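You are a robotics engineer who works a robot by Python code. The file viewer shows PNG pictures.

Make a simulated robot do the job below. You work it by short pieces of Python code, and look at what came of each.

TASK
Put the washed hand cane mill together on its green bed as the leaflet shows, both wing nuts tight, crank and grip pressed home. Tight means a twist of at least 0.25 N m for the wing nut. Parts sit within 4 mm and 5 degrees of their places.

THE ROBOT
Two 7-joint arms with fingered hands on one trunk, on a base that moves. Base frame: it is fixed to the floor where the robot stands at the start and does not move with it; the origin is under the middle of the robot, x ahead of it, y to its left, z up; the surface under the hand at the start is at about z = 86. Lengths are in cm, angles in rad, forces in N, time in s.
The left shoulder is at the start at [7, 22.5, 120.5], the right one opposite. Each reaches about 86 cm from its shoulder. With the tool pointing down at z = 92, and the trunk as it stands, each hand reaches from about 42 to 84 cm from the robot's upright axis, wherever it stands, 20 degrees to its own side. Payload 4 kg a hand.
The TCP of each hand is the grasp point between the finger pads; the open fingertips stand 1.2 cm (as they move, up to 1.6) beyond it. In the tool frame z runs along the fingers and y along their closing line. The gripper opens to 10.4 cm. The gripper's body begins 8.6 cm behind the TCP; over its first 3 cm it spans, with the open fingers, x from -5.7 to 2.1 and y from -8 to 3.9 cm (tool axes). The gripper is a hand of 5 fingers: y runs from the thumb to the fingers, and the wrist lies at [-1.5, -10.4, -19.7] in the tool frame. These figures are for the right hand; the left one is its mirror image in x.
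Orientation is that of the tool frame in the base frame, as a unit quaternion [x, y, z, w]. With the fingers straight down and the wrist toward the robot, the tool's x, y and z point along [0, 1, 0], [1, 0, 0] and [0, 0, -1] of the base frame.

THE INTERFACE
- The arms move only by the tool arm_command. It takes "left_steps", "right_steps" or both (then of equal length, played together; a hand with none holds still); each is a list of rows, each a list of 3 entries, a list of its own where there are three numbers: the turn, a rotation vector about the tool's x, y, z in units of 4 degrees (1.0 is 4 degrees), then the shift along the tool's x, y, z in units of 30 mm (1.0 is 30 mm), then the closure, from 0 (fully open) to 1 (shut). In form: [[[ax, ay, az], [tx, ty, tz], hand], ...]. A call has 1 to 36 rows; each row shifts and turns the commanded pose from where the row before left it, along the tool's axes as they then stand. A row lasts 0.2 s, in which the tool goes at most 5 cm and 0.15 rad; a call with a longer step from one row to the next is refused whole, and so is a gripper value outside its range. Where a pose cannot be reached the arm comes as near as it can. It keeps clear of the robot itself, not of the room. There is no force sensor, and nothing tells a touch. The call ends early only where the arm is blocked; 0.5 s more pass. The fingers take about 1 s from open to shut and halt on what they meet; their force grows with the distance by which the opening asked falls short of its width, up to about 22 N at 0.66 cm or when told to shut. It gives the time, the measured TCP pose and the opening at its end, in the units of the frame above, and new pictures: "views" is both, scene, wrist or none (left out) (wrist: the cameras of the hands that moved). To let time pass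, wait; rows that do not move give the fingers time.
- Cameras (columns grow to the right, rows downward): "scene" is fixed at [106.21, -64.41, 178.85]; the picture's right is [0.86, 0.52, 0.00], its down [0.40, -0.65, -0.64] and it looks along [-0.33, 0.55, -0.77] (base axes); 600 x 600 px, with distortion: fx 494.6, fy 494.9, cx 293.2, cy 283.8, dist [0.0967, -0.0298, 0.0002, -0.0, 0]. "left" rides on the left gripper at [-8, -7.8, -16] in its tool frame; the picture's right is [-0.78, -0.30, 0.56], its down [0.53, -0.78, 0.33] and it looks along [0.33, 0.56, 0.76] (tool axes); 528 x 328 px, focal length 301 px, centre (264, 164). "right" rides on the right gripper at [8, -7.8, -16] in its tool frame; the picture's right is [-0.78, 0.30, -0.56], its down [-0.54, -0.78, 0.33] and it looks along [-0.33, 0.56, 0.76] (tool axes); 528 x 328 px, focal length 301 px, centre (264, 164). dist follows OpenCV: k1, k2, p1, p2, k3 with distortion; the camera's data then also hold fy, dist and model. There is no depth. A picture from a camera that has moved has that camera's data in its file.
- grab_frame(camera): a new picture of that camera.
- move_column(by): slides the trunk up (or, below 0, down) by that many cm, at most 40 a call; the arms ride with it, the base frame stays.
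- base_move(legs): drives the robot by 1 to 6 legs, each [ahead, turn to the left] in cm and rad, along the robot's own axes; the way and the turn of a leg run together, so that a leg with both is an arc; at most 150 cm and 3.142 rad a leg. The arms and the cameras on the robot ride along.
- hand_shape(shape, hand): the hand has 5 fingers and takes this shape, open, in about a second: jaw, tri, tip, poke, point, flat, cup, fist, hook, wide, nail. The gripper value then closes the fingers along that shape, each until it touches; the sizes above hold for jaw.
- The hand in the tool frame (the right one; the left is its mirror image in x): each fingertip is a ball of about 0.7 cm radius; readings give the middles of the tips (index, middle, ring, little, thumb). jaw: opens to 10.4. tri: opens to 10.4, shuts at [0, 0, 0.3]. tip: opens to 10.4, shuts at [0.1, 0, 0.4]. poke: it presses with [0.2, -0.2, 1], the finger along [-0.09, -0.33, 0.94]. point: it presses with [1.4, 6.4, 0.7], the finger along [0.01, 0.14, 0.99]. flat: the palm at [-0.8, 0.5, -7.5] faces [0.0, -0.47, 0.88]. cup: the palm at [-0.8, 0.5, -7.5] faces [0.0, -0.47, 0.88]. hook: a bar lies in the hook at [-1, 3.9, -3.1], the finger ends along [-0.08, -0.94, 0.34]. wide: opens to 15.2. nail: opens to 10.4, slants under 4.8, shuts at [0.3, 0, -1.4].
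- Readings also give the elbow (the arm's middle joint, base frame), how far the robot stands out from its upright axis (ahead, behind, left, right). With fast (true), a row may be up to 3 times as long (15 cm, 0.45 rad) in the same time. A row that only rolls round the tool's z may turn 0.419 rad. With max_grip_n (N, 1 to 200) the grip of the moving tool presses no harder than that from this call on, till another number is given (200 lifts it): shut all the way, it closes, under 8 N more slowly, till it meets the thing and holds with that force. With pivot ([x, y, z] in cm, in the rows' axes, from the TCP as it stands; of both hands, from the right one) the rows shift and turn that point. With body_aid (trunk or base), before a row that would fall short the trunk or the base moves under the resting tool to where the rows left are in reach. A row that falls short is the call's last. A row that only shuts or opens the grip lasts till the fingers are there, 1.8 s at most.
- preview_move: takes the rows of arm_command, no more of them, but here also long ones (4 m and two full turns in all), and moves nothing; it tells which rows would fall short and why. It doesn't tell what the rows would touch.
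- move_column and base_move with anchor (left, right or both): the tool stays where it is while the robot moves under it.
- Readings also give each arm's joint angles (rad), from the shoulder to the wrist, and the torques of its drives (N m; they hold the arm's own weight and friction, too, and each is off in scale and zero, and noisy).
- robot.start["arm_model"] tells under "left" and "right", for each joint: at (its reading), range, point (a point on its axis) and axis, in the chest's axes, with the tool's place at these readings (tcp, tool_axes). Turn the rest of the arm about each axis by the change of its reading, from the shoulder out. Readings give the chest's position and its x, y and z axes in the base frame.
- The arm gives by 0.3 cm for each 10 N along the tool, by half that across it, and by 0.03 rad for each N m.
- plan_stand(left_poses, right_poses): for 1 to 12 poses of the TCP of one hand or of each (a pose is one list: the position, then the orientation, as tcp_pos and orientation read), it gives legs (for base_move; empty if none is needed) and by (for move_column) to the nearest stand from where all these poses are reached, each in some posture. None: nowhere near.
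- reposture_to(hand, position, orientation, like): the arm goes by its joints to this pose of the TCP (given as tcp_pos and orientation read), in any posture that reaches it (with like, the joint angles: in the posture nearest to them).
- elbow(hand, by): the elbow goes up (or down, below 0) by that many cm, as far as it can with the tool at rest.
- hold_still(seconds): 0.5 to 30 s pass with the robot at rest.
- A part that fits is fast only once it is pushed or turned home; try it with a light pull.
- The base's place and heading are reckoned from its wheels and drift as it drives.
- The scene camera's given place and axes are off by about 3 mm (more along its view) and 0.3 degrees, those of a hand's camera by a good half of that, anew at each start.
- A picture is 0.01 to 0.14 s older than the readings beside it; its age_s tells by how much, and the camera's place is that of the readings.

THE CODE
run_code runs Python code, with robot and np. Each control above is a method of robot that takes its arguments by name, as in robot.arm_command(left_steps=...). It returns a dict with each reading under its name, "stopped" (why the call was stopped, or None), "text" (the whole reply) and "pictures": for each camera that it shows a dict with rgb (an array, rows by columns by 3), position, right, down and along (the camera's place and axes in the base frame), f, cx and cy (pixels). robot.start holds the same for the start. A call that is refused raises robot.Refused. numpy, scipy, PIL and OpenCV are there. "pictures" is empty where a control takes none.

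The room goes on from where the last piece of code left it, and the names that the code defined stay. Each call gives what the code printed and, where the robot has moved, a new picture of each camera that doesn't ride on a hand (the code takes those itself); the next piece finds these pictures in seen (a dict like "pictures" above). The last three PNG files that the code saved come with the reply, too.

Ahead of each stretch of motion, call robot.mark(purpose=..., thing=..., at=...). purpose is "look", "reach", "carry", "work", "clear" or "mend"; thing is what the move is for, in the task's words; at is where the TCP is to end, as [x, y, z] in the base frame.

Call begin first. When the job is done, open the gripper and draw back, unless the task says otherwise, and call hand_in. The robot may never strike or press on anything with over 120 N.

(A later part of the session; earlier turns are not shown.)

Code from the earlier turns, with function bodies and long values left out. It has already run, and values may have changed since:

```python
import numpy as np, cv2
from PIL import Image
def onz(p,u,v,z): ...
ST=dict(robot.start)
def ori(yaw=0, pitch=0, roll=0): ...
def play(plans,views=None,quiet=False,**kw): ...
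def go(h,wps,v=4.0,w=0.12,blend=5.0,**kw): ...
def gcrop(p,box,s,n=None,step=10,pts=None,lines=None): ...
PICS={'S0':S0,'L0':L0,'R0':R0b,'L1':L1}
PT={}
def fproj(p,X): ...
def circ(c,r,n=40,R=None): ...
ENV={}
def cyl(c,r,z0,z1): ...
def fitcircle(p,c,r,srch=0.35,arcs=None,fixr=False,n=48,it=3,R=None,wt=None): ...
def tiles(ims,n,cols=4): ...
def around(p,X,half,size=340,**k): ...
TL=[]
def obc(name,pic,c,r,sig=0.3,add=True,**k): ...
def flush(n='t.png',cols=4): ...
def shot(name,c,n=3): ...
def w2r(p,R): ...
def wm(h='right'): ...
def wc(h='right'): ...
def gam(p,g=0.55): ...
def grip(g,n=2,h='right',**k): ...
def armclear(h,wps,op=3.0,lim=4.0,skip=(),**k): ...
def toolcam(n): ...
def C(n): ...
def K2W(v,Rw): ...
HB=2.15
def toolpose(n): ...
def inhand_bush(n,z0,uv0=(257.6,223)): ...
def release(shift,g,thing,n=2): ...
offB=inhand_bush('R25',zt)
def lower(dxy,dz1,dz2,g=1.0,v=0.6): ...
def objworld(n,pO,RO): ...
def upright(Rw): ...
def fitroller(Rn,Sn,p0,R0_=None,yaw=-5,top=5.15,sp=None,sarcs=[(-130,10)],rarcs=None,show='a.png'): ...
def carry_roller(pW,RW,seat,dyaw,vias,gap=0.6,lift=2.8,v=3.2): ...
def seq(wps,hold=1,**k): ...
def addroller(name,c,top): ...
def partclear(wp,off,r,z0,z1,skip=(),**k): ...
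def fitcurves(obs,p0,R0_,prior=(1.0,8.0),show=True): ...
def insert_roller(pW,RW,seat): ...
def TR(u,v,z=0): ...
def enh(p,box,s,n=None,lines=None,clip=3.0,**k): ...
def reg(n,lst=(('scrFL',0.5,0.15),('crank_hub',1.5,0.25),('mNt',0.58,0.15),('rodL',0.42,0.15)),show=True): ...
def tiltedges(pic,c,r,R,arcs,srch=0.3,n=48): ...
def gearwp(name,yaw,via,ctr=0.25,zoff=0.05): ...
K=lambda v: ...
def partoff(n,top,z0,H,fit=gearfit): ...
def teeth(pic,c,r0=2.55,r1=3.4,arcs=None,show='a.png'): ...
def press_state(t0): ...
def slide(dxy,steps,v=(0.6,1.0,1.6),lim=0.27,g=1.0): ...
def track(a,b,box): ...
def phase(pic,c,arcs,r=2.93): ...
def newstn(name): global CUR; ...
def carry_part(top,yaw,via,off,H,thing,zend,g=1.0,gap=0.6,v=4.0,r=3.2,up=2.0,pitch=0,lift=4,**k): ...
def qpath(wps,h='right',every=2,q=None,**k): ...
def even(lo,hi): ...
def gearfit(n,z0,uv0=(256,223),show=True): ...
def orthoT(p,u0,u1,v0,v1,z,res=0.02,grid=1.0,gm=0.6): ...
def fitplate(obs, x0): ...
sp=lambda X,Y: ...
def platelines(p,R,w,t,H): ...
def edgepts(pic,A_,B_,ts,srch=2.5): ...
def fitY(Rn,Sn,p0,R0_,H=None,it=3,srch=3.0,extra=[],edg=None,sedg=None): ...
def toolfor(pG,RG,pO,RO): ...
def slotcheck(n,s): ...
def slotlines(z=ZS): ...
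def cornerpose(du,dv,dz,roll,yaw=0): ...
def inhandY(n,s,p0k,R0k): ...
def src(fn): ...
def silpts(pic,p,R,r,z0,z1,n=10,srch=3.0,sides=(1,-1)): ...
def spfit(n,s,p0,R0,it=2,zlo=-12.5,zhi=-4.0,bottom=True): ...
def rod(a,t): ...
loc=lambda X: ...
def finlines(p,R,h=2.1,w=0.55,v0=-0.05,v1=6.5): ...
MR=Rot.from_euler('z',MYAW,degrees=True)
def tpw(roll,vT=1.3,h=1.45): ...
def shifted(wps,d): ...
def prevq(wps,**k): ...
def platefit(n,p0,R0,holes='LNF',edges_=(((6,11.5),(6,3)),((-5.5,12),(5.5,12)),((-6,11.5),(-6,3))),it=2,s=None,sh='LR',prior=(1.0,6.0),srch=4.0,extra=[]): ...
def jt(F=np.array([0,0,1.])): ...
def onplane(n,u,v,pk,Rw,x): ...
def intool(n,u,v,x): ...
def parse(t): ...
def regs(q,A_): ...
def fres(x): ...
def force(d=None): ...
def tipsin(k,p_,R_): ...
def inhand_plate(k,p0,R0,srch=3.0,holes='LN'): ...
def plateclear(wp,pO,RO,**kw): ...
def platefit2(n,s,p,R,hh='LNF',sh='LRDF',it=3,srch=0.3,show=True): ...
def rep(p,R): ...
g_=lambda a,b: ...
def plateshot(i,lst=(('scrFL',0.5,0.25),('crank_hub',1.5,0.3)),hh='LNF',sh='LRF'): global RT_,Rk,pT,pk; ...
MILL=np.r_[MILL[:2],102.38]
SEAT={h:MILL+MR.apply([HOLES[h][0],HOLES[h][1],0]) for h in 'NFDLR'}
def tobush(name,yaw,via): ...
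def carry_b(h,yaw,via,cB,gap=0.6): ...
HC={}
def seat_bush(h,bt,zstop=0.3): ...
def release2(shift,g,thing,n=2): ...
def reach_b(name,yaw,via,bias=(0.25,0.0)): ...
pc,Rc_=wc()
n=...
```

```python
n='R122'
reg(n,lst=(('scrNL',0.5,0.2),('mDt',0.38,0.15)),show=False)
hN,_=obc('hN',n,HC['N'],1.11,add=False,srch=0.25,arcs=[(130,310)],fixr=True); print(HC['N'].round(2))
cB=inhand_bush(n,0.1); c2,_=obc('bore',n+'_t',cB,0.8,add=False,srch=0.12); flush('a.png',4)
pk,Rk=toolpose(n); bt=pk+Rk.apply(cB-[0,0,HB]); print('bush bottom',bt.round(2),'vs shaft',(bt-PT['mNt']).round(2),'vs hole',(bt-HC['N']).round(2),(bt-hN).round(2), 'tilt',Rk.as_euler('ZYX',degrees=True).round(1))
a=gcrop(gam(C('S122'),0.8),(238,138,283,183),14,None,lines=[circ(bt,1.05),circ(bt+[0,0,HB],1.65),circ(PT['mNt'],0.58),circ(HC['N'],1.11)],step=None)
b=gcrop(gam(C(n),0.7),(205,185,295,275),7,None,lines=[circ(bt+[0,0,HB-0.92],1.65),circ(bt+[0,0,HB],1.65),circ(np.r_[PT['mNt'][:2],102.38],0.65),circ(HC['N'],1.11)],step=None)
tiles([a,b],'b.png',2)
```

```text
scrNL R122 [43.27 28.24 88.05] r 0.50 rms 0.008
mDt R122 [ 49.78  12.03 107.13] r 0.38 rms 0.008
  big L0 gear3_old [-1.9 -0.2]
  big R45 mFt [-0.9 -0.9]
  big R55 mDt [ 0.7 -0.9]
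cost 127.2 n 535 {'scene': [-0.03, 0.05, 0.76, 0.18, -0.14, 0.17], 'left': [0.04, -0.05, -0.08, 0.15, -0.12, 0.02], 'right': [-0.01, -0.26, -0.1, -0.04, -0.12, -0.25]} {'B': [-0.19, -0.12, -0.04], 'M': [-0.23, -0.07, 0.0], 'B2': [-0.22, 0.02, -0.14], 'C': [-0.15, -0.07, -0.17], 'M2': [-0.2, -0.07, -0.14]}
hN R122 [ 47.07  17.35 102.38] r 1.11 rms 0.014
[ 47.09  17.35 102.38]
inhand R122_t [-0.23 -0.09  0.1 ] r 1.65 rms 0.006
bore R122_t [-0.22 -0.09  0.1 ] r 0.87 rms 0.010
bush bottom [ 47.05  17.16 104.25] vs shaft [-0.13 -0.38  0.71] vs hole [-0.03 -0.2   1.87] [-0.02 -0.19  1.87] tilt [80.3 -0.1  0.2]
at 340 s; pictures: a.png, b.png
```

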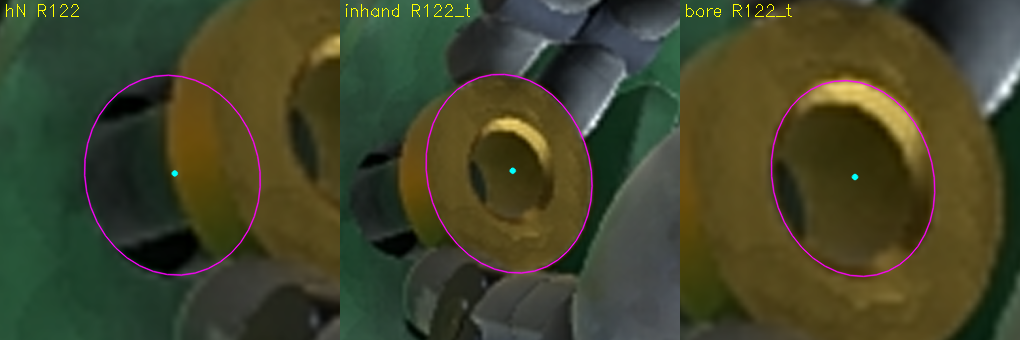

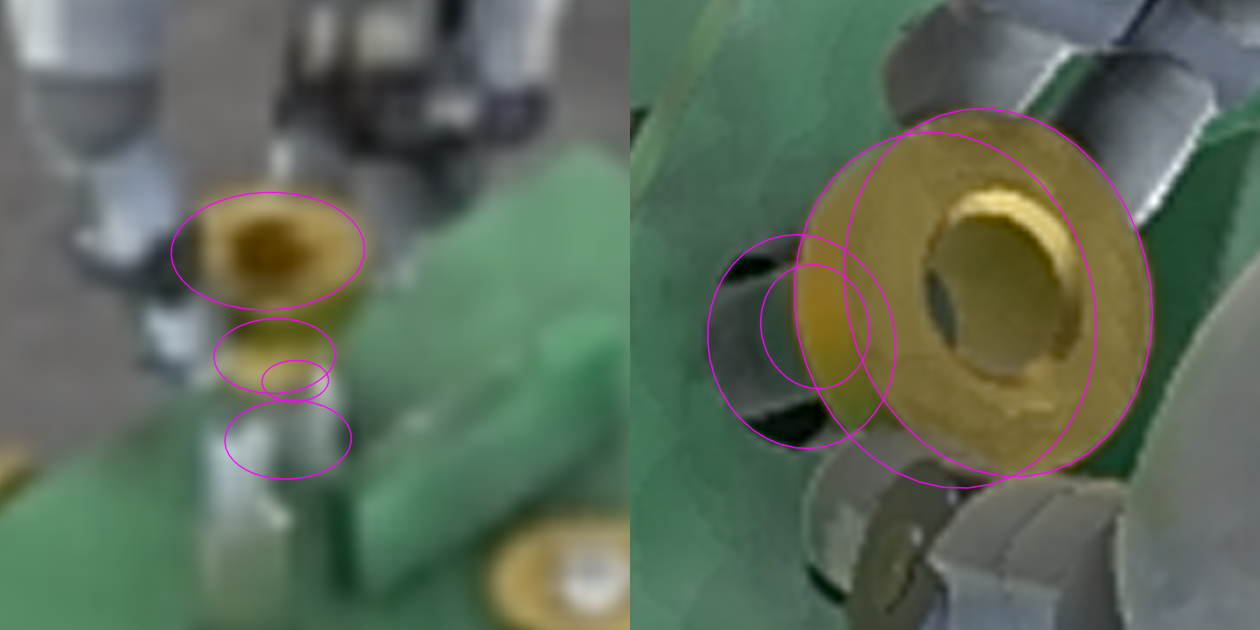

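```python
seat_bush('N',bt,zstop=0.35); print(ST['right_fingertips'])
shot('R123','right'); gcrop(gam(C('R123'),0.7),(200,170,310,270),6,'a.png',step=None)
if wm()[0][2]<103.95:
    release2([0,0,0.25],0.6,'bush')
    n='R124'; shot(n,'right'); reg(n,lst=(('scrNL',0.5,0.2),),show=False)
    gcrop(gam(C(n),0.7),(200,170,310,270),8,'b.png',lines=[circ(HC['N']+[0,0,0.92],1.65),circ(HC['N'],1.65),circ(np.r_[HC['N'][:2],103.52],0.56)],step=None)
```

```text
t=341.3 right tcp [ 47.27  17.84 105.06] err [-0.19 -0.35  0.08] rot err [0.  0.  0.3] w 2.25
(0.6, array([ 0.4,  1.3, -0.9]), array([-0.25, -0.35,  0.24, -0.29, -0.1 ,  0.09,  0.01]))
t=342.4 right tcp [ 47.36  17.85 103.7 ] err [ 0.   -0.16  0.26] rot err [ 0.1 -0.   0.5] w 2.24
(-1.8, array([-0.2,  1. , -3.1]), array([-0.83, -0.29, -0.84, -0.42,  0.13, -0.06, -0.04]))
[[0.87, 1.7, 0.41], [-0.89, 1.67, 0.33], [-2.52, -0.46, -6.54], [-3.73, -0.67, -7.1], [0.05, -2.32, 0.24]]
t=343.3 right tcp [ 47.26  17.65 103.75] err [-0.1  -0.36  0.06] rot err [ 0.1 -0.   0.3] w 3.42
scrNL R124 [43.3  28.48 88.05] r 0.48 rms 0.009
  big L0 gear3_old [-1.9 -0.2]
  big R45 mFt [-0.9 -0.9]
  big R55 mDt [ 0.7 -0.9]
cost 128.9 n 537 {'scene': [-0.03, 0.05, 0.78, 0.18, -0.14, 0.17], 'left': [0.04, -0.05, -0.08, 0.15, -0.12, 0.01], 'right': [-0.01, -0.25, -0.1, -0.04, -0.12, -0.25]} {'B': [-0.19, -0.12, -0.04], 'M': [-0.22, -0.06, 0.0], 'B2': [-0.21, 0.03, -0.13], 'C': [-0.15, -0.07, -0.16], 'M2': [-0.2, -0.07, -0.14]}
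at 343 s; pictures: scene, a.png, b.png
```

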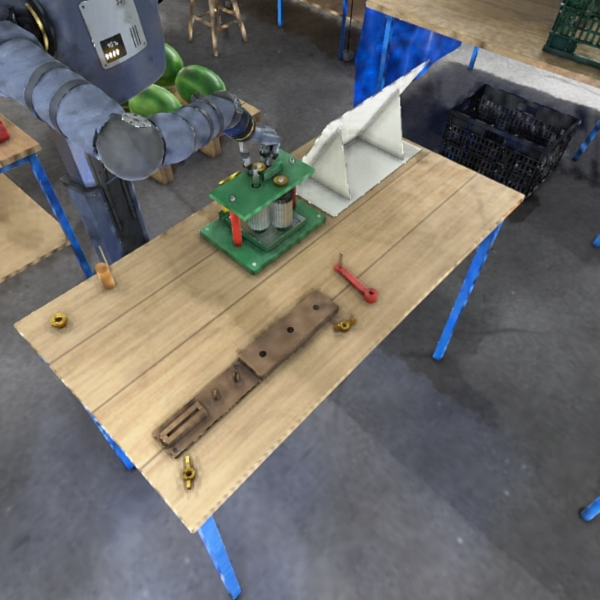

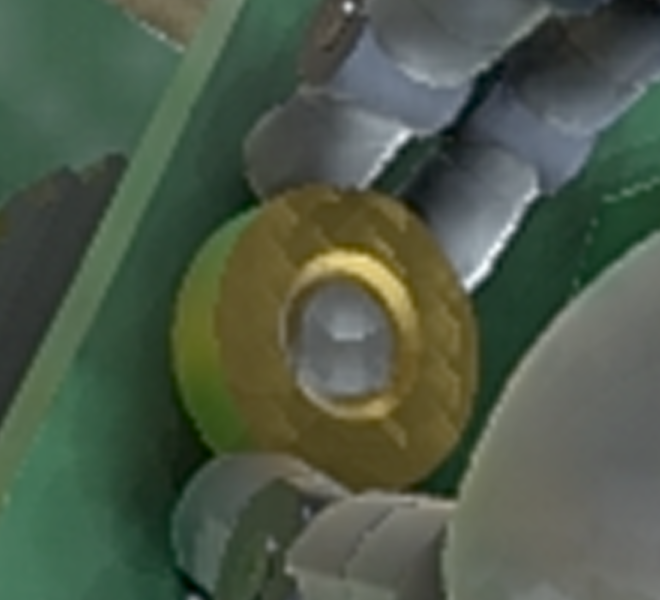

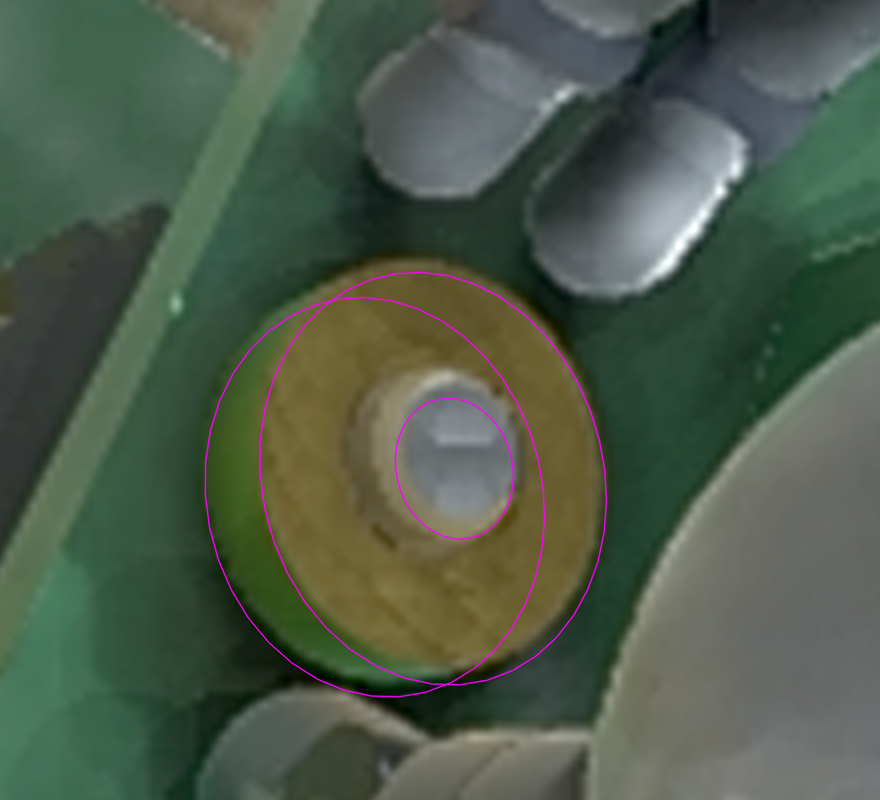

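```python
for h in 'NF': ENV['b'+h]=cyl(HC[h],1.65,102.4,103.3)
pc,Rc_=wc()
for yaw in (-30,0,25):
    b=PT['bush1']; R=ori(yaw)
    via=[(pc+[0,0,6],Rc_,0.56,2.2),([52,2,109.5],ori(55),0.52,4.0),([49,-22,99],ori(yaw/2+15),0.5,4.0),([36,-35,95],R,0.5,4.0)]
    wp=via+[(b+[0,0,3.2],R,0.48,3.5),(b,R,0.52,1.3)]
    back=[(b+[1,0,4],R,1.0,2.5),([43,-31,97],ori(yaw/2),1.0),([56,-10,106],ori(0),1.0),([51,10,111.5],ori(0),1.0),(PT['mDt']+[0,0,2.7],ori(0),1.0),(HC['D']+[0,0,1.2],ori(0),1.0)]
    print(yaw,prevq(wp,blend=4),prevq(wp+back,blend=4)); qpath(wp+back,every=6,blend=4); armclear('right',wp+back,op=4,blend=4,skip=('plate','bN','mN','mD'))
```

```text
-30 ok ok
[ 50.   8. 110.] [ 1.52  0.47 -1.88  2.18  0.86 -0.83  0.84] [ 50. -32. 137.]
[ 50. -11. 104.] [ 1.27  1.05 -1.93  2.38  0.34 -1.02  1.29] [ 37. -46. 133.]
[ 43. -28.  97.] [ 0.93  1.45 -2.02  2.39 -0.15 -1.09  1.91] [ 24. -51. 135.]
[ 28. -35.  91.] [ 0.61  1.45 -2.27  2.24 -0.63 -1.26  2.53] [ 22. -51. 134.]
[ 36. -33.  95.] [ 0.79  1.54 -2.15  2.35 -0.43 -1.1   2.2 ] [ 21. -51. 137.]
[ 51. -18. 102.] [ 1.13  1.14 -1.86  2.37  0.24 -1.3   1.69] [ 34. -47. 132.]
[ 53.   2. 109.] [ 1.26  0.4  -1.67  2.25  0.58 -1.75  1.8 ] [ 50. -29. 129.]
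[ 50.  12. 104.] [ 1.15  0.07 -1.79  2.    0.48 -1.78  1.92] [ 50. -18. 125.]
clearance {'fin': (1.5, 'fing', [50.0, 12.0, 104.0]), 'mF': (2.1, 'fing', [50.0, 12.0, 104.0]), 'bF': (1.1, 'fing', [50.0, 12.0, 104.0])} | joint margin 0.09 end q [ 1.15  0.07 -1.79  2.    0.48 -1.78  1.92] elbow [ 50. -18. 125.]
0 ok ok
[ 49.  12. 110.] [ 1.53  0.35 -1.88  2.11  0.92 -0.8   0.78] [ 52. -28. 137.]
[ 51. -10. 104.] [ 1.33  1.04 -1.96  2.38  0.44 -0.89  1.11] [ 38. -46. 134.]
[ 42. -29.  97.] [ 0.98  1.58 -2.06  2.33 -0.24 -0.68  1.64] [ 21. -51. 138.]
[ 28. -35.  91.] [ 0.81  1.58 -2.45  2.14 -1.02 -0.88  2.37] [ 20. -51. 137.]
[ 36. -33.  95.] [ 0.93  1.66 -2.23  2.28 -0.6  -0.71  1.98] [ 18. -51. 139.]
[ 51. -18. 103.] [ 1.18  1.16 -1.91  2.38  0.24 -1.2   1.61] [ 34. -48. 133.]
[ 53.   3. 109.] [ 1.28  0.39 -1.69  2.25  0.59 -1.74  1.82] [ 50. -29. 130.]
[ 50.  12. 104.] [ 1.17  0.06 -1.81  2.    0.5  -1.77  1.95] [ 50. -18. 126.]
clearance {'fin': (1.5, 'fing', [50.0, 12.0, 104.0]), 'mF': (2.1, 'fing', [50.0, 12.0, 104.0]), 'bF': (1.1, 'fing', [50.0, 12.0, 104.0])} | joint margin 0.09 end q [ 1.18  0.06 -1.82  2.    0.52 -1.76  1.96] elbow [ 51. -18. 126.]
25 ok ok
[ 49.  12. 110.] [ 1.53  0.35 -1.88  2.11  0.92 -0.8   0.78] [ 52. -28. 137.]
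[ 51. -10. 104.] [ 1.37  1.05 -1.99  2.36  0.51 -0.79  0.98] [ 38. -46. 135.]
[ 42. -29.  97.] [ 1.1   1.64 -2.12  2.25 -0.07 -0.35  1.22] [ 19. -51. 139.]
[ 28. -35.  91.] [ 1.64  2.1  -2.06  2.05 -1.89 -0.03  2.57] [  4. -47. 136.]
[ 36. -33.  95.] [ 2.03  2.45 -2.18  2.21 -2.19  0.58  2.81] [ -1. -40. 127.]
[ 51. -18. 103.] [ 1.62  1.07 -2.4   2.39 -2.54  1.07 -1.36] [ 37. -46. 139.]
[ 53.   3. 109.] [ 1.59  0.31 -1.97  2.25 -2.4   1.54 -1.07] [ 52. -26. 139.]
[ 50.  12. 104.] [ 1.44 -0.03 -2.02  2.   -2.43  1.6  -0.94] [ 53. -15. 134.]
clearance {'fin': (1.5, 'fing', [50.0, 12.0, 104.0]), 'mF': (2.1, 'fing', [50.0, 12.0, 104.0]), 'bF': (1.1, 'fing', [50.0, 12.0, 104.0])} | joint margin -0.34 end q [ 1.29  0.03 -1.9   2.    0.6  -1.7   2.06] elbow [ 52. -17. 129.]
at 343 s; pictures: scene
```

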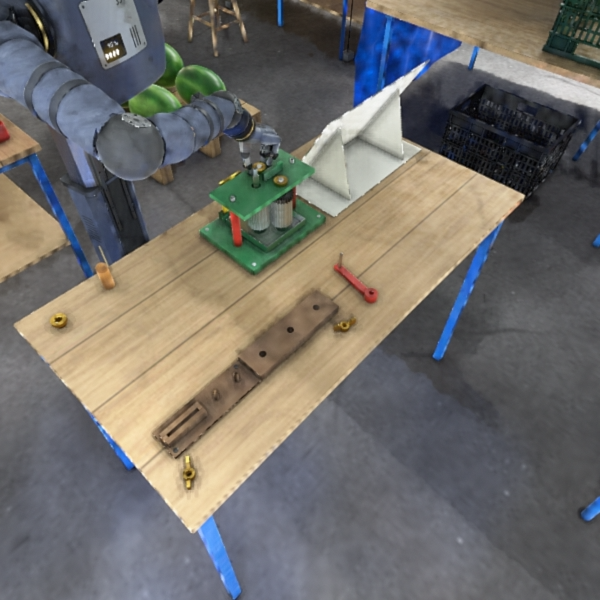

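```python
yaw=-20
via=[(pc+[0,0,6],Rc_,0.56,2.2),([52,2,109.5],ori(55),0.52,4.0),([49,-22,99],ori(8),0.5,4.0),([36,-34,94.5],ori(yaw+3),0.5,4.0)]
if reach_b('bush1',yaw,via,bias=(0.1,-0.1)):
    n='R125'; shot(n,'right'); shot('S125','scene'); k=n+'_t'; c0=onz(C(k),257.6,223,0.08); c0,_,_,_=fitcircle(C(k),c0,1.64,srch=0.5,fixr=True); cB,_=obc('bush',k,c0,1.64,add=False,srch=0.15); flush('a.png',1)
    print(ST['right_joint angles'],ST['right_elbow'])
    Image.fromarray(cv2.resize(gam(C(n),0.7)['rgb'],None,fx=2,fy=2,interpolation=cv2.INTER_CUBIC)).save('b.png')
```

```text
clearance {'mN': (1.8, 'thumb', [47.0, 18.0, 105.0]), 'mD': (1.5, 'fing', [50.0, 8.0, 110.0]), 'fin': (1.7, 'fing', [47.0, 18.0, 105.0]), 'bN': (0.9, 'thumb', [47.0, 18.0, 105.0])} | joint margin 0.12 end q [ 0.61  1.39 -2.31  2.12 -0.75 -1.18  2.53] elbow [ 23. -50. 133.]
ok
t=348.9 right tcp [ 28.71 -34.89  87.99] err [ 0.27 -0.37  0.01] rot err [-0.  -0.2  0.5] w 4.93
bush R125_t [-0.28  0.13  0.08] r 1.64 rms 0.004
[0.473, 1.429, -2.14, 2.124, -0.759, -1.131, 2.491] [21.87, -50.68, 132.77]
at 349 s; pictures: scene, a.png, b.png
```

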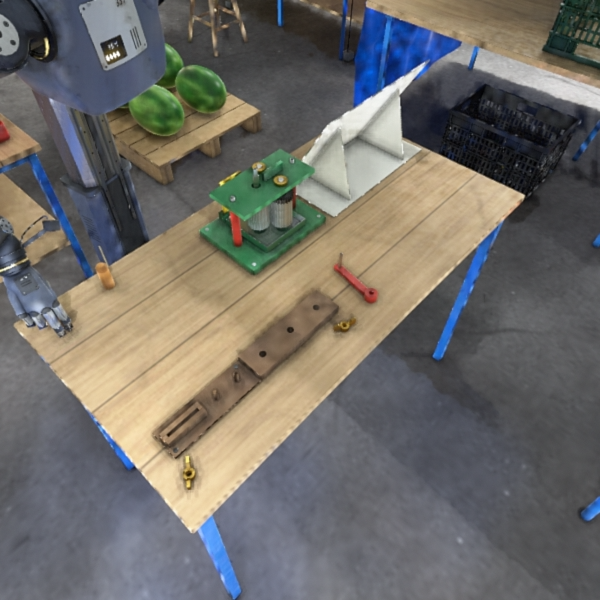

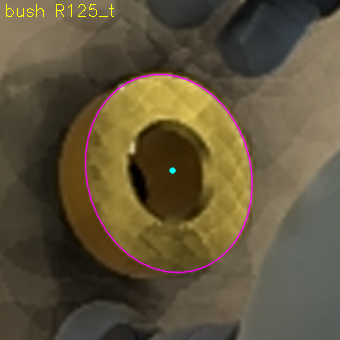

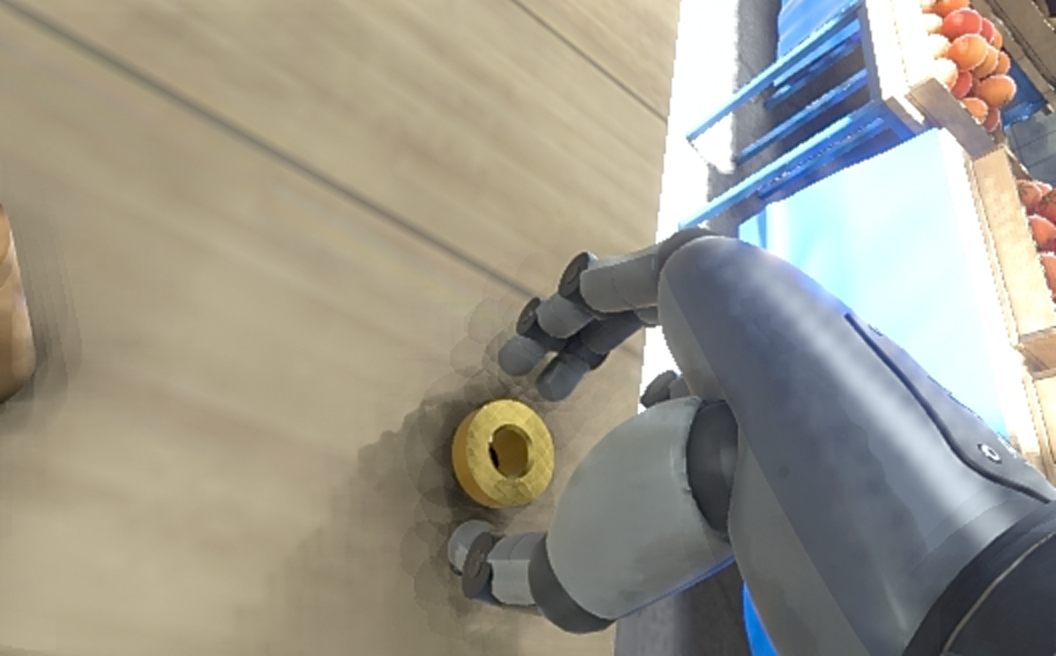

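```python
pc,Rc_=wc(); c_=w2r(pc+Rc_.apply([0.15,-0.15,0]),Rc_)
play({'right':[(c_[0],c_[1],0.6),(c_[0],c_[1],1.0)]},max_grip_n=10)
if ST['right_grip_width']>3.2: grip(1.0,1)
if even(2.1,3.3):
    cB=np.array([-0.12,-0.03,0.1])
    wp,tgt=carry_b('D',-2,[([43,-31,97],ori(-10),1.0,4.0),([56,-10,106],ori(-2),1.0,4.0),([52,7,111.5],ori(-2),1.0,3.5)],cB)
    if wp:
        robot.mark(purpose='carry',thing='bush',at=[float(tgt[0]),float(tgt[1]),103.5])
        go('right',wp,blend=4); even(2.1,3.3); print(ST['right_joint angles'],ST['right_elbow'])
        shot('R126','right'); shot('S126','scene')
        gcrop(gam(C('R126'),0.7),(0,0,528,328),2.2,'a.png',lines=finlines(MILL,MR,h=2.05,w=0.5,v0=-0.12,v1=6.35)+[circ(PT[k],0.55) for k in ('mNt','mFt','mDt','rodL')],step=None)
```

```text
t=350.4 right tcp [ 28.67 -34.76  88.01] err [ 0.32 -0.44  0.03] rot err [-0.1 -0.1  0.5] w 2.69
even True 2.69 [[0.87, 1.8, 0.41], [-0.79, 1.9, 0.39], [0.02, -2.27, 0.37]]
clearance {'fin': (1.3, 'fing', [50.0, 12.0, 104.0]), 'mF': (2.2, 'fing', [50.0, 12.0, 104.0]), 'bN': (2.8, 'thumb', [50.0, 12.0, 104.0]), 'bF': (1.1, 'fing', [50.0, 12.0, 104.0]), 'mN': (3.8, 'thumb', [50.0, 12.0, 104.0])} | joint margin 0.01 end q [ 1.05  0.07 -1.7   1.98  0.41 -1.85  1.85] elbow [ 49. -19. 122.]
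part clearance {}
ok
t=355.5 right tcp [ 50.1   12.04 109.93] err [-0.05 -0.24  0.16] rot err [0.2 0.2 0.4] w 2.56
even True 2.56 [[0.84, 1.81, 0.37], [-0.87, 1.85, 0.47], [0.02, -2.19, 0.25]]
[1.321, 0.047, -1.716, 2.077, 0.696, -1.852, 1.991] [52.07, -17.6, 130.68]
at 355 s; pictures: scene, a.png
```

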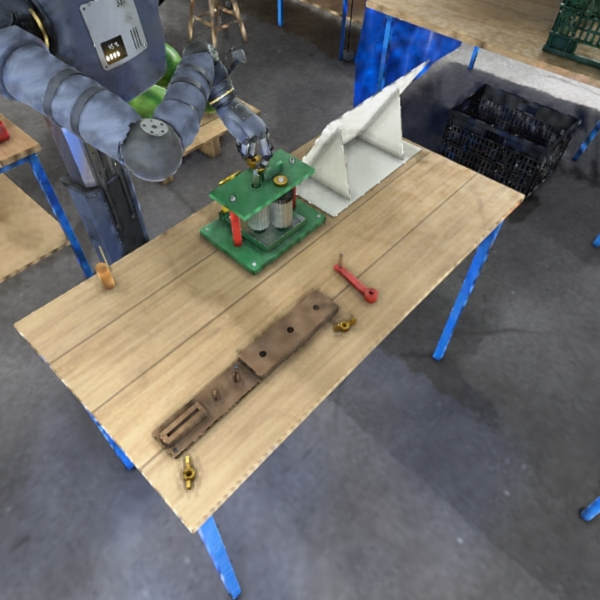

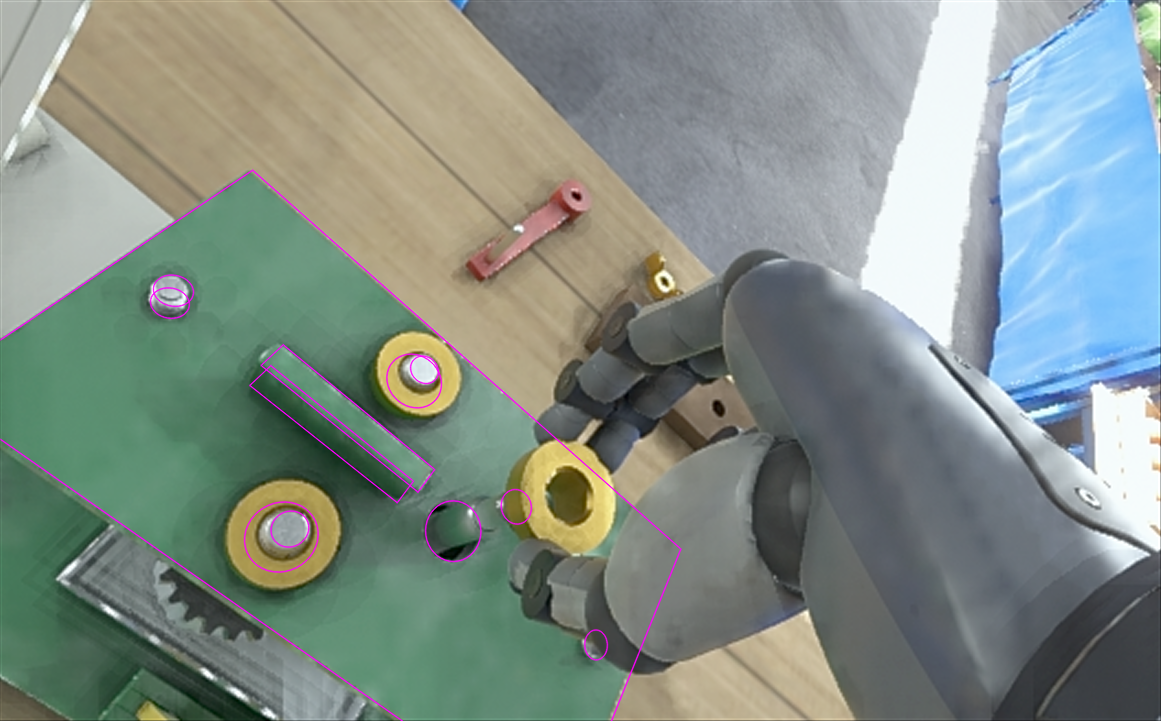

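```python
n='R126'
reg(n,lst=(('crank_hub',1.5,0.3),('rodL',0.42,0.15),('mNt',0.58,0.15),('mFt',0.58,0.15)),show=False)
for h in 'NF':
    c,r_=obc('tb'+h,n,HC[h]+[0,0,0.92],1.65,add=False,srch=0.2); print('  vs nominal',MR.inv().apply(c-SEAT[h]).round(2))
hD,_=obc('hD',n,HC['D'],1.11,add=False,srch=0.25,arcs=[(30,290)],fixr=True); print(HC['D'].round(2),SEAT['D'].round(2))
cB=inhand_bush(n,0.08); flush('a.png',4)
pk,Rk=toolpose(n); bt=pk+Rk.apply(cB-[0,0,HB]); print('bush bottom',bt.round(2),'vs shaft',(bt-PT['mDt']).round(2),'vs hole',(bt-hD).round(2), 'tilt',Rk.as_euler('ZYX',degrees=True).round(1))
a=gcrop(gam(C('S126'),0.8),(235,145,280,190),14,None,lines=[circ(bt,1.05),circ(bt+[0,0,HB],1.65),circ(PT['mDt'],0.4),circ(hD,1.11)],step=None)
b=gcrop(gam(C(n),0.7),(185,185,295,275),7,None,lines=[circ(bt+[0,0,HB-0.92],1.65),circ(bt+[0,0,HB],1.65),circ(np.r_[PT['mDt'][:2],105.1],0.62),circ(hD,1.11)],step=None)
tiles([a,b],'b.png',2)
```

```text
crank_hub R126 [84.13  8.13 87.88] r 1.51 rms 0.011
rodL R126 [ 52.4   24.4  103.36] r 0.45 rms 0.010
mNt R126 [ 47.14  17.55 103.54] r 0.60 rms 0.012
mFt R126 [ 54.33  16.07 103.52] r 0.59 rms 0.006
  big L0 gear3_old [-1.9 -0.2]
  big R45 mFt [-0.9 -0.8]
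  big R55 mDt [ 0.7 -0.9]
cost 134.3 n 545 {'scene': [-0.03, 0.05, 0.76, 0.18, -0.14, 0.17], 'left': [0.02, -0.05, -0.09, 0.16, -0.13, 0.01], 'right': [-0.01, -0.26, -0.11, -0.03, -0.12, -0.25]} {'B': [-0.19, -0.12, -0.04], 'M': [-0.22, -0.07, 0.01], 'B2': [-0.21, 0.02, -0.13], 'C': [-0.15, -0.07, -0.17], 'M2': [-0.2, -0.07, -0.15]}
tbN R126 [ 47.11  17.52 103.3 ] r 1.65 rms 0.007
  vs nominal [-0.01  0.01  0.92]
tbF R126 [ 54.29  16.   103.3 ] r 1.65 rms 0.006
  vs nominal [-0.05  0.05  0.92]
hD R126 [ 49.74  12.13 102.38] r 1.11 rms 0.007
[ 49.72  12.01 102.38] [ 49.72  12.13 102.38]
inhand R126_t [-0.15 -0.1   0.08] r 1.62 rms 0.010
bush bottom [ 49.79  11.83 107.84] vs shaft [-0.05 -0.26  0.71] vs hole [ 0.05 -0.3   5.46] tilt [-1.7  0.   0.2]
at 355 s; pictures: a.png, b.png
```

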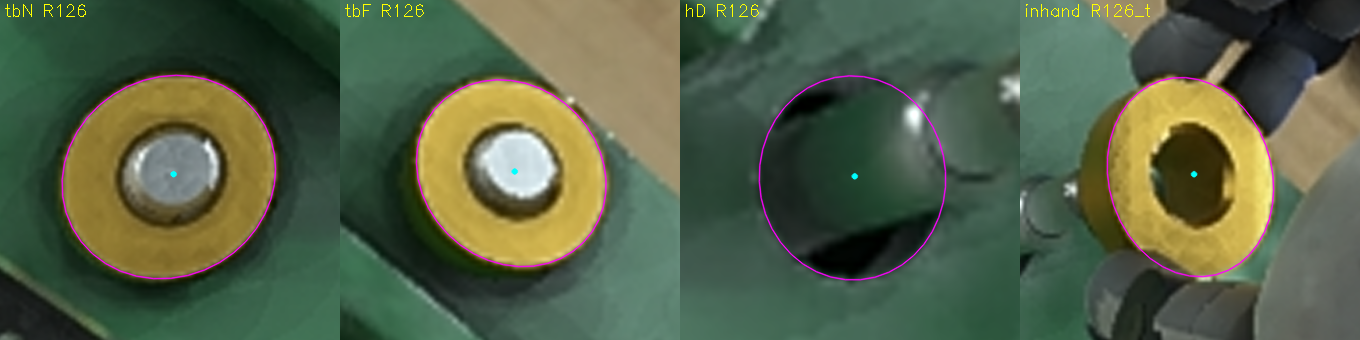

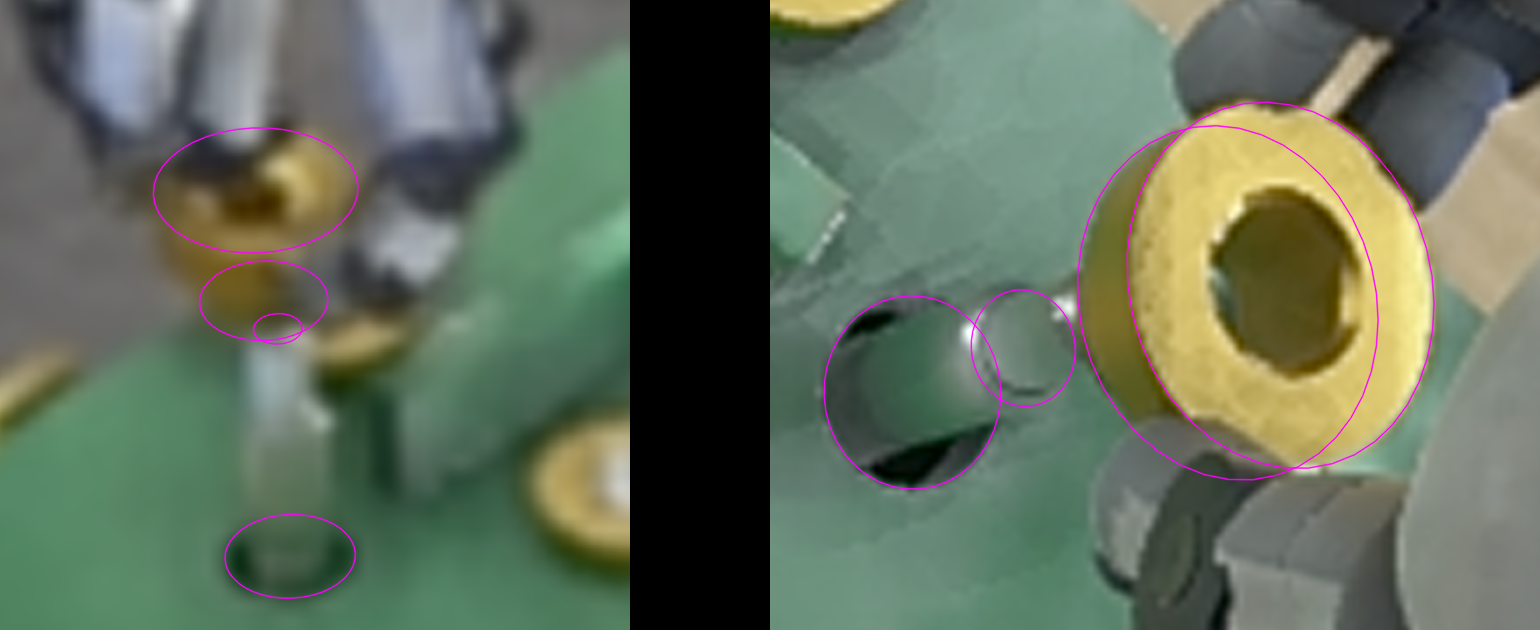

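```python
HC['D']=hD; pc,Rc_=wc(); ds=PT['mDt']-bt; dh=hD-bt
seq([(pc+[ds[0],ds[1],-0.15],Rc_,1.0),(pc+[ds[0]-0.03,ds[1],-3.35],Rc_,1.0,0.8)],v=0.6,hold=1); f=force(); print(f)
if f[0]>-2.8:
    go('right',[(pc+[dh[0],dh[1],dh[2]+0.25],Rc_,1.0,0.8),(pc+[dh[0],dh[1],dh[2]-1.23+0.3],Rc_,1.0,0.4)],v=0.5,blend=0.05); print(force())
shot('R127','right'); gcrop(gam(C('R127'),0.7),(170,150,330,280),6,'a.png',step=None)
print(wm()[0],ST['right_fingertips'])
```

```text
t=357.2 right tcp [ 50.16  12.33 106.56] err [-0.01 -0.22  0.14] rot err [0.2 0.2 0.4] w 2.56
(-0.2, array([ 0.3,  0.1, -0.6]), array([-0.4 ,  0.4 , -0.01, -0.03, -0.06,  0.06, -0.08]))
t=358.7 right tcp [ 50.09  12.3  103.58] err [-0.01 -0.29  0.2 ] rot err [ 0.2 -0.   0.4] w 2.53
(-2.4, array([ 0.5,  1.4, -3.6]), array([-1.29, -0.35, -0.93, -0.34,  0.11,  0.33,  0.02]))
[ 49.91072837  12.13011287 103.58      ] [[0.84, 1.85, 0.4], [-0.87, 1.85, 0.47], [-2.51, -0.4, -6.62], [-3.68, -0.48, -7.1], [-0.07, -2.11, 0.22]]
at 359 s; pictures: scene, a.png
```

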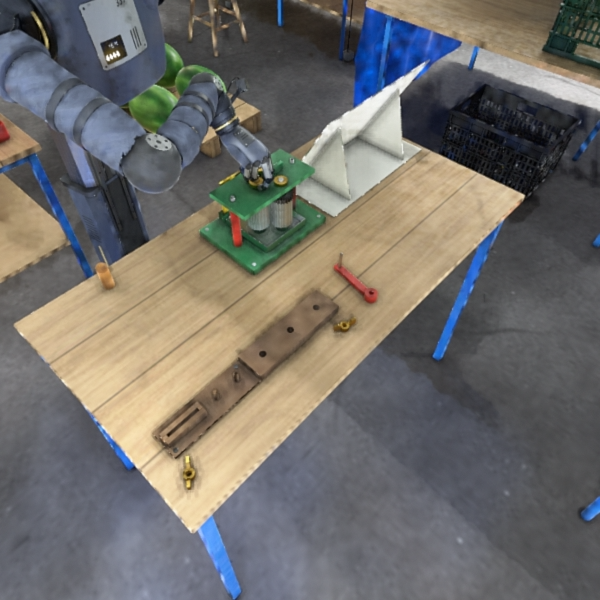

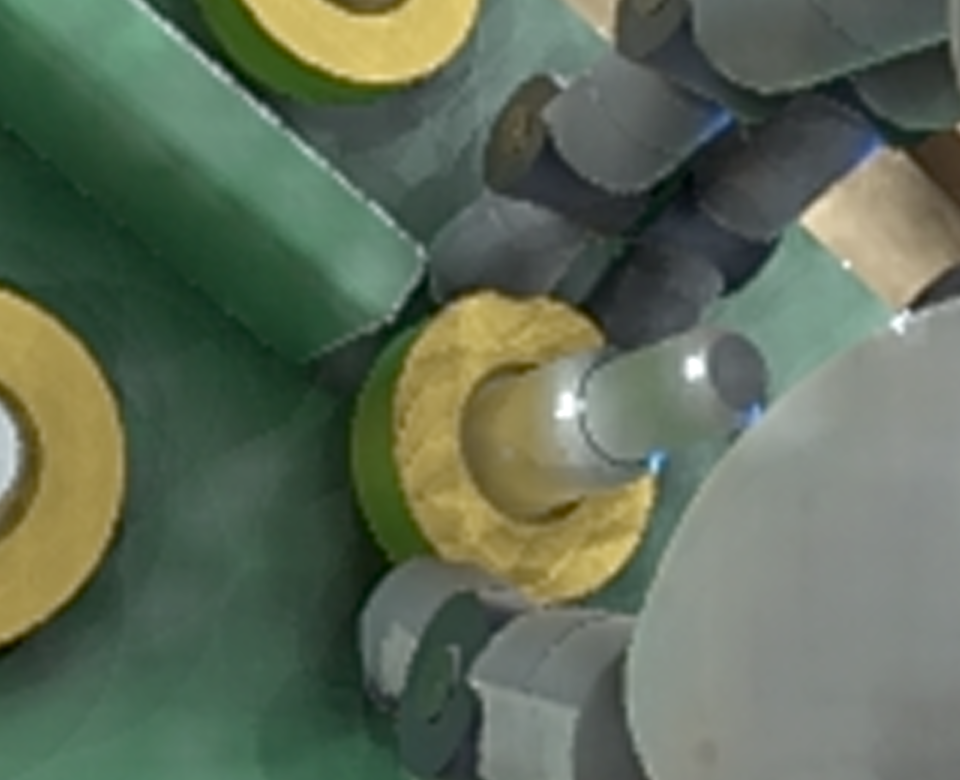

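```python
release2([0,0,0.25],0.6,'bush')
n='R128'; shot(n,'right'); shot('S128','scene'); reg(n,lst=(('crank_hub',1.5,0.3),('rodL',0.42,0.15),('mNt',0.58,0.15),('mFt',0.58,0.15),('mDt',0.38,0.2))[:4],show=False)
gcrop(gam(C(n),0.7),(200,170,320,270),8,'b.png',lines=[circ(HC['D']+[0,0,0.92],1.65),circ(HC['D'],1.65),circ(np.r_[HC['D'][:2],107.12],0.38)],step=None)
TL.clear()
for nm in ('nut1','nut2'):
    cand=[]
    for k in PICS:
        if PICS[k]['cam']=='scene': continue
        p=C(k); X=PT[nm]; u,v=fproj(p,X)[0]; d=(X-p['position'])@p['along']
        if 15<u<513 and 12<v<316 and 5<d<45:
            px=p['rgb'][int(v)-8:int(v)+9,int(u)-8:int(u)+9].reshape(-1,3).astype(float); yel=np.mean((px[:,0]>1.5*px[:,2])&(px[:,1]>1.3*px[:,2]))
            if yel>0.25: cand.append((d,k))
    for d,k in sorted(cand)[:8]:
        im=around(gam(C(k),0.8),PT[nm],4.2,size=340); cv2.putText(im,'%s %s %d'%(nm,k,d),(4,16),0,0.55,(255,255,0),1); TL.append(im)
    im=around(gam(C('S128'),0.8),PT[nm],4.5,size=340); TL.append(im)
flush('a.png',5)
```

```text
t=359.5 right tcp [ 50.01  12.31 103.77] err [-0.09 -0.28  0.14] rot err [0.2 0.2 0.4] w 3.38
crank_hub R128 [84.13  8.08 87.89] r 1.49 rms 0.008
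rodL R128 [ 52.41  24.32 103.36] r 0.45 rms 0.010
mNt R128 [ 47.16  17.54 103.55] r 0.58 rms 0.008
mFt R128 [ 54.34  16.02 103.54] r 0.57 rms 0.006
  big L0 gear3_old [-1.9 -0.2]
  big R45 mFt [-1.  -0.8]
  big R55 mDt [ 0.7 -0.9]
cost 135.8 n 553 {'scene': [-0.03, 0.05, 0.76, 0.18, -0.14, 0.16], 'left': [0.02, -0.06, -0.09, 0.16, -0.13, 0.01], 'right': [-0.0, -0.26, -0.11, -0.03, -0.12, -0.25]} {'B': [-0.19, -0.12, -0.04], 'M': [-0.23, -0.07, 0.01], 'B2': [-0.21, 0.02, -0.13], 'C': [-0.15, -0.07, -0.17], 'M2': [-0.2, -0.07, -0.15]}
at 360 s; pictures: scene, b.png, a.png
```

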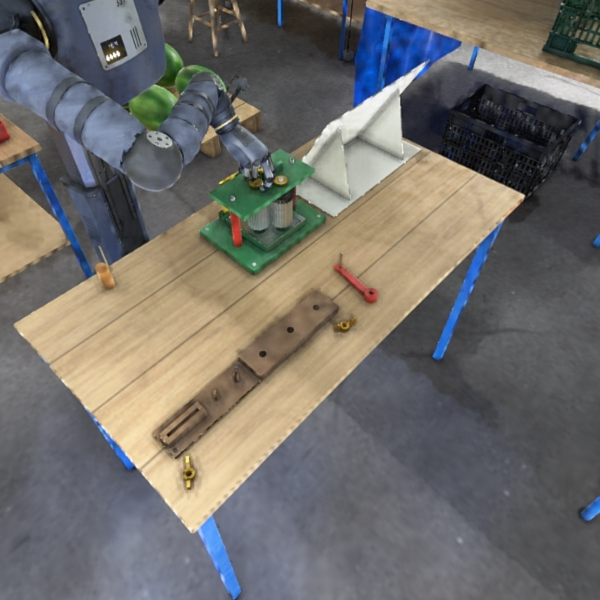

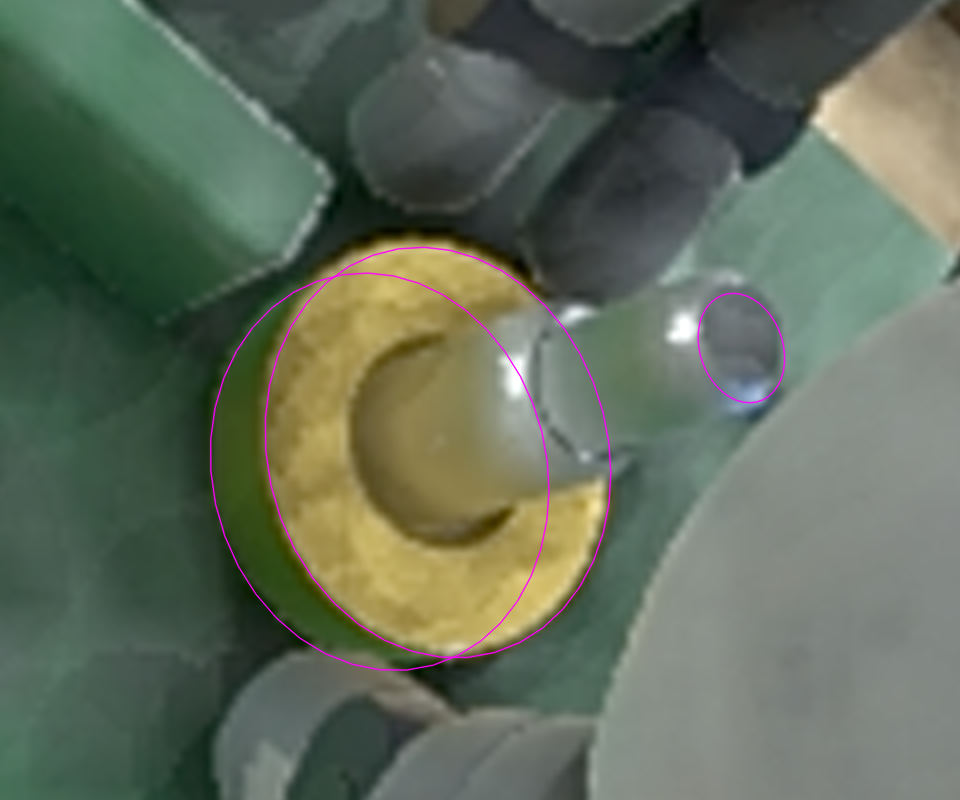

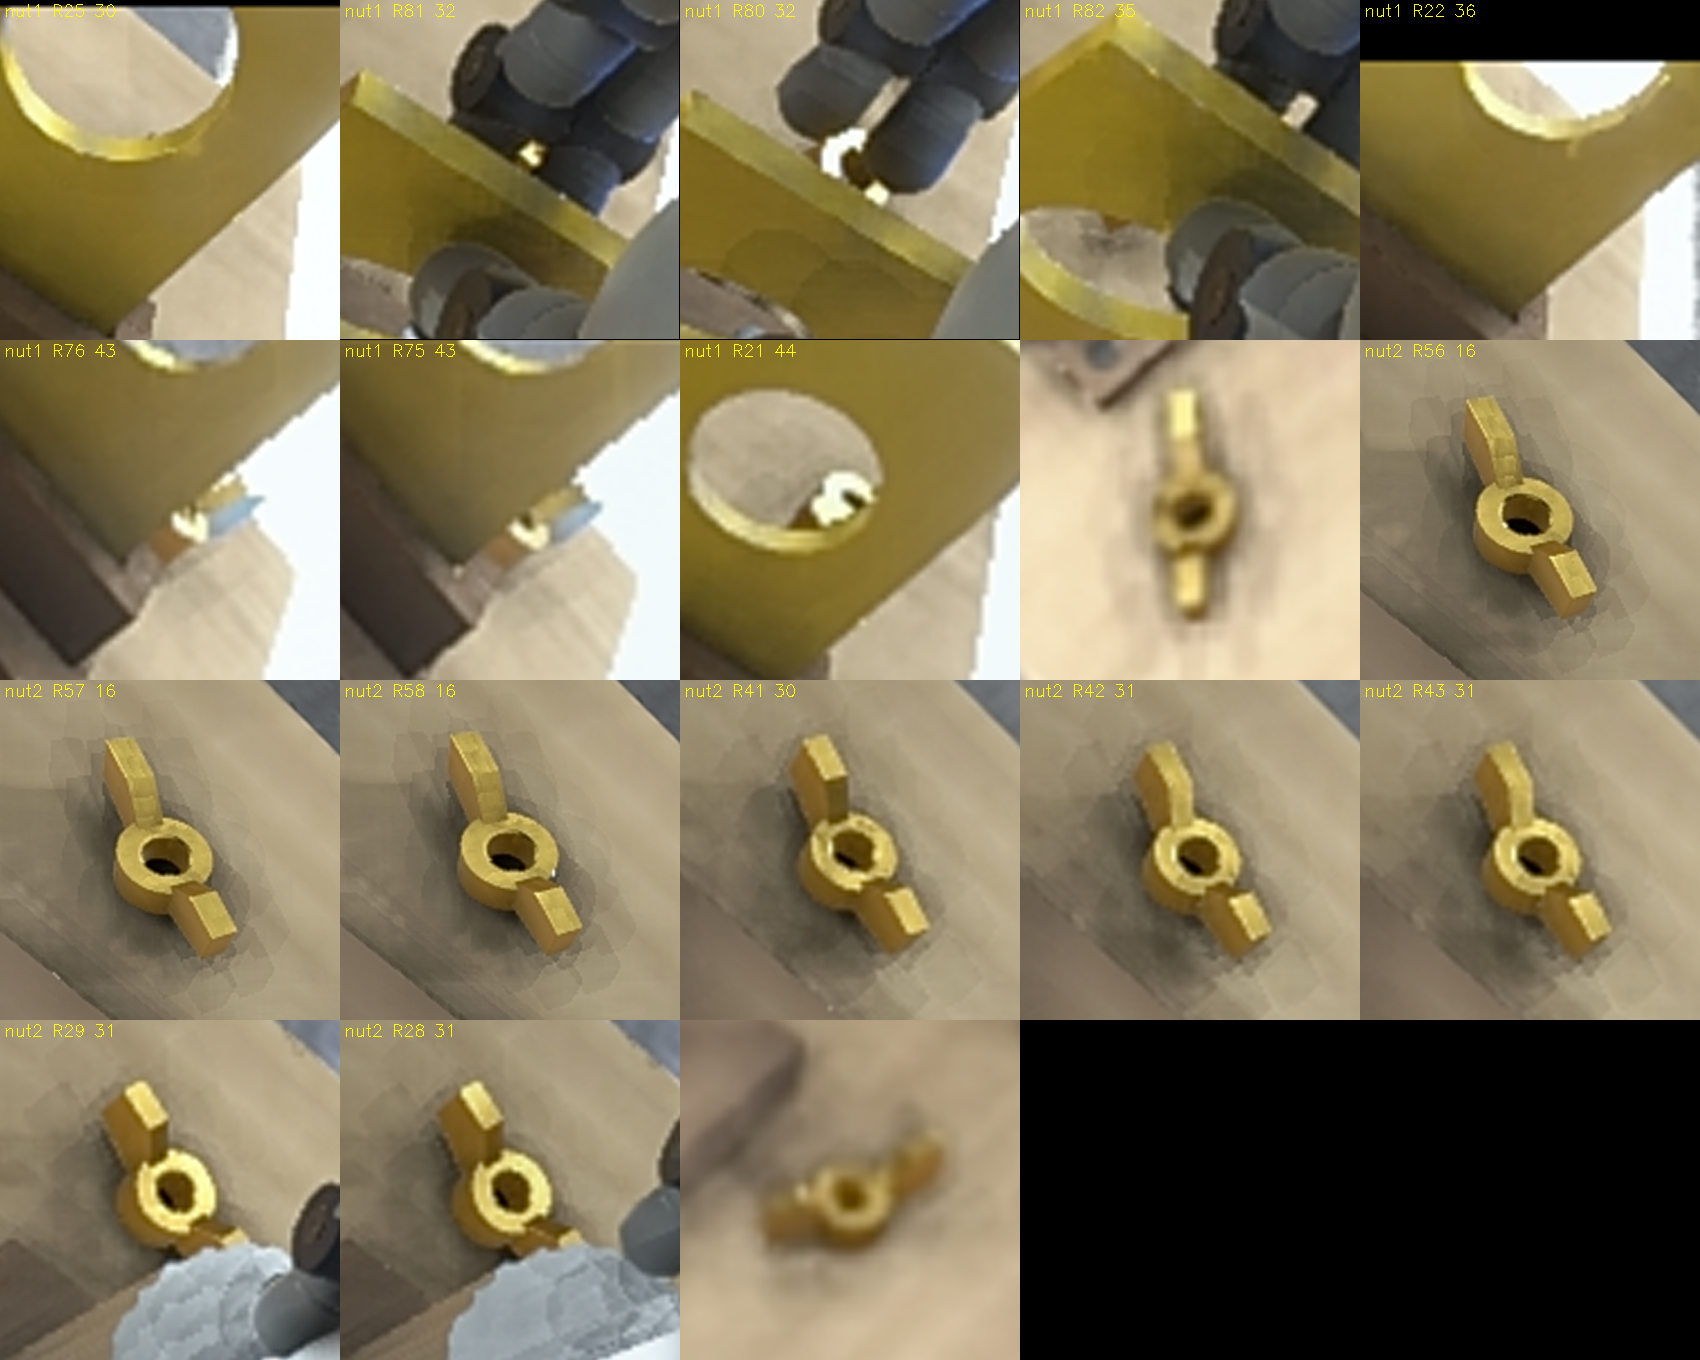

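```python
print(PT['nut2'],C('R56')['position'],fproj(C('R56'),PT['nut2']),C('R29')['position'],fproj(C('R29'),PT['nut2']))
u,v=fproj(C('R56'),PT['nut2'])[0]; BX=(int(u)-55,int(v)-65,int(u)+55,int(v)+60); print(BX)
gcrop(gam(C('R56'),0.9),BX,9,'a.png')
TL.clear()
for k in ('R29','R107','R106','R115','R121'):
    X=PT['nut2'] if k!='R121' else PT['nut1']
    TL.append(around(gam(C(k),0.9),X,4.2,size=500))
flush('b.png',3)
```

```text
[82.79798254 -2.97474451 87.23519818] [ 73.91702819  -6.18884905 104.34971467] [[ 94.49550811 111.60776235]] [ 68.30106019   6.02600094 114.48093422] [[218.45297336 177.62966287]]
(39, 46, 149, 171)
at 360 s; pictures: a.png, b.png
```

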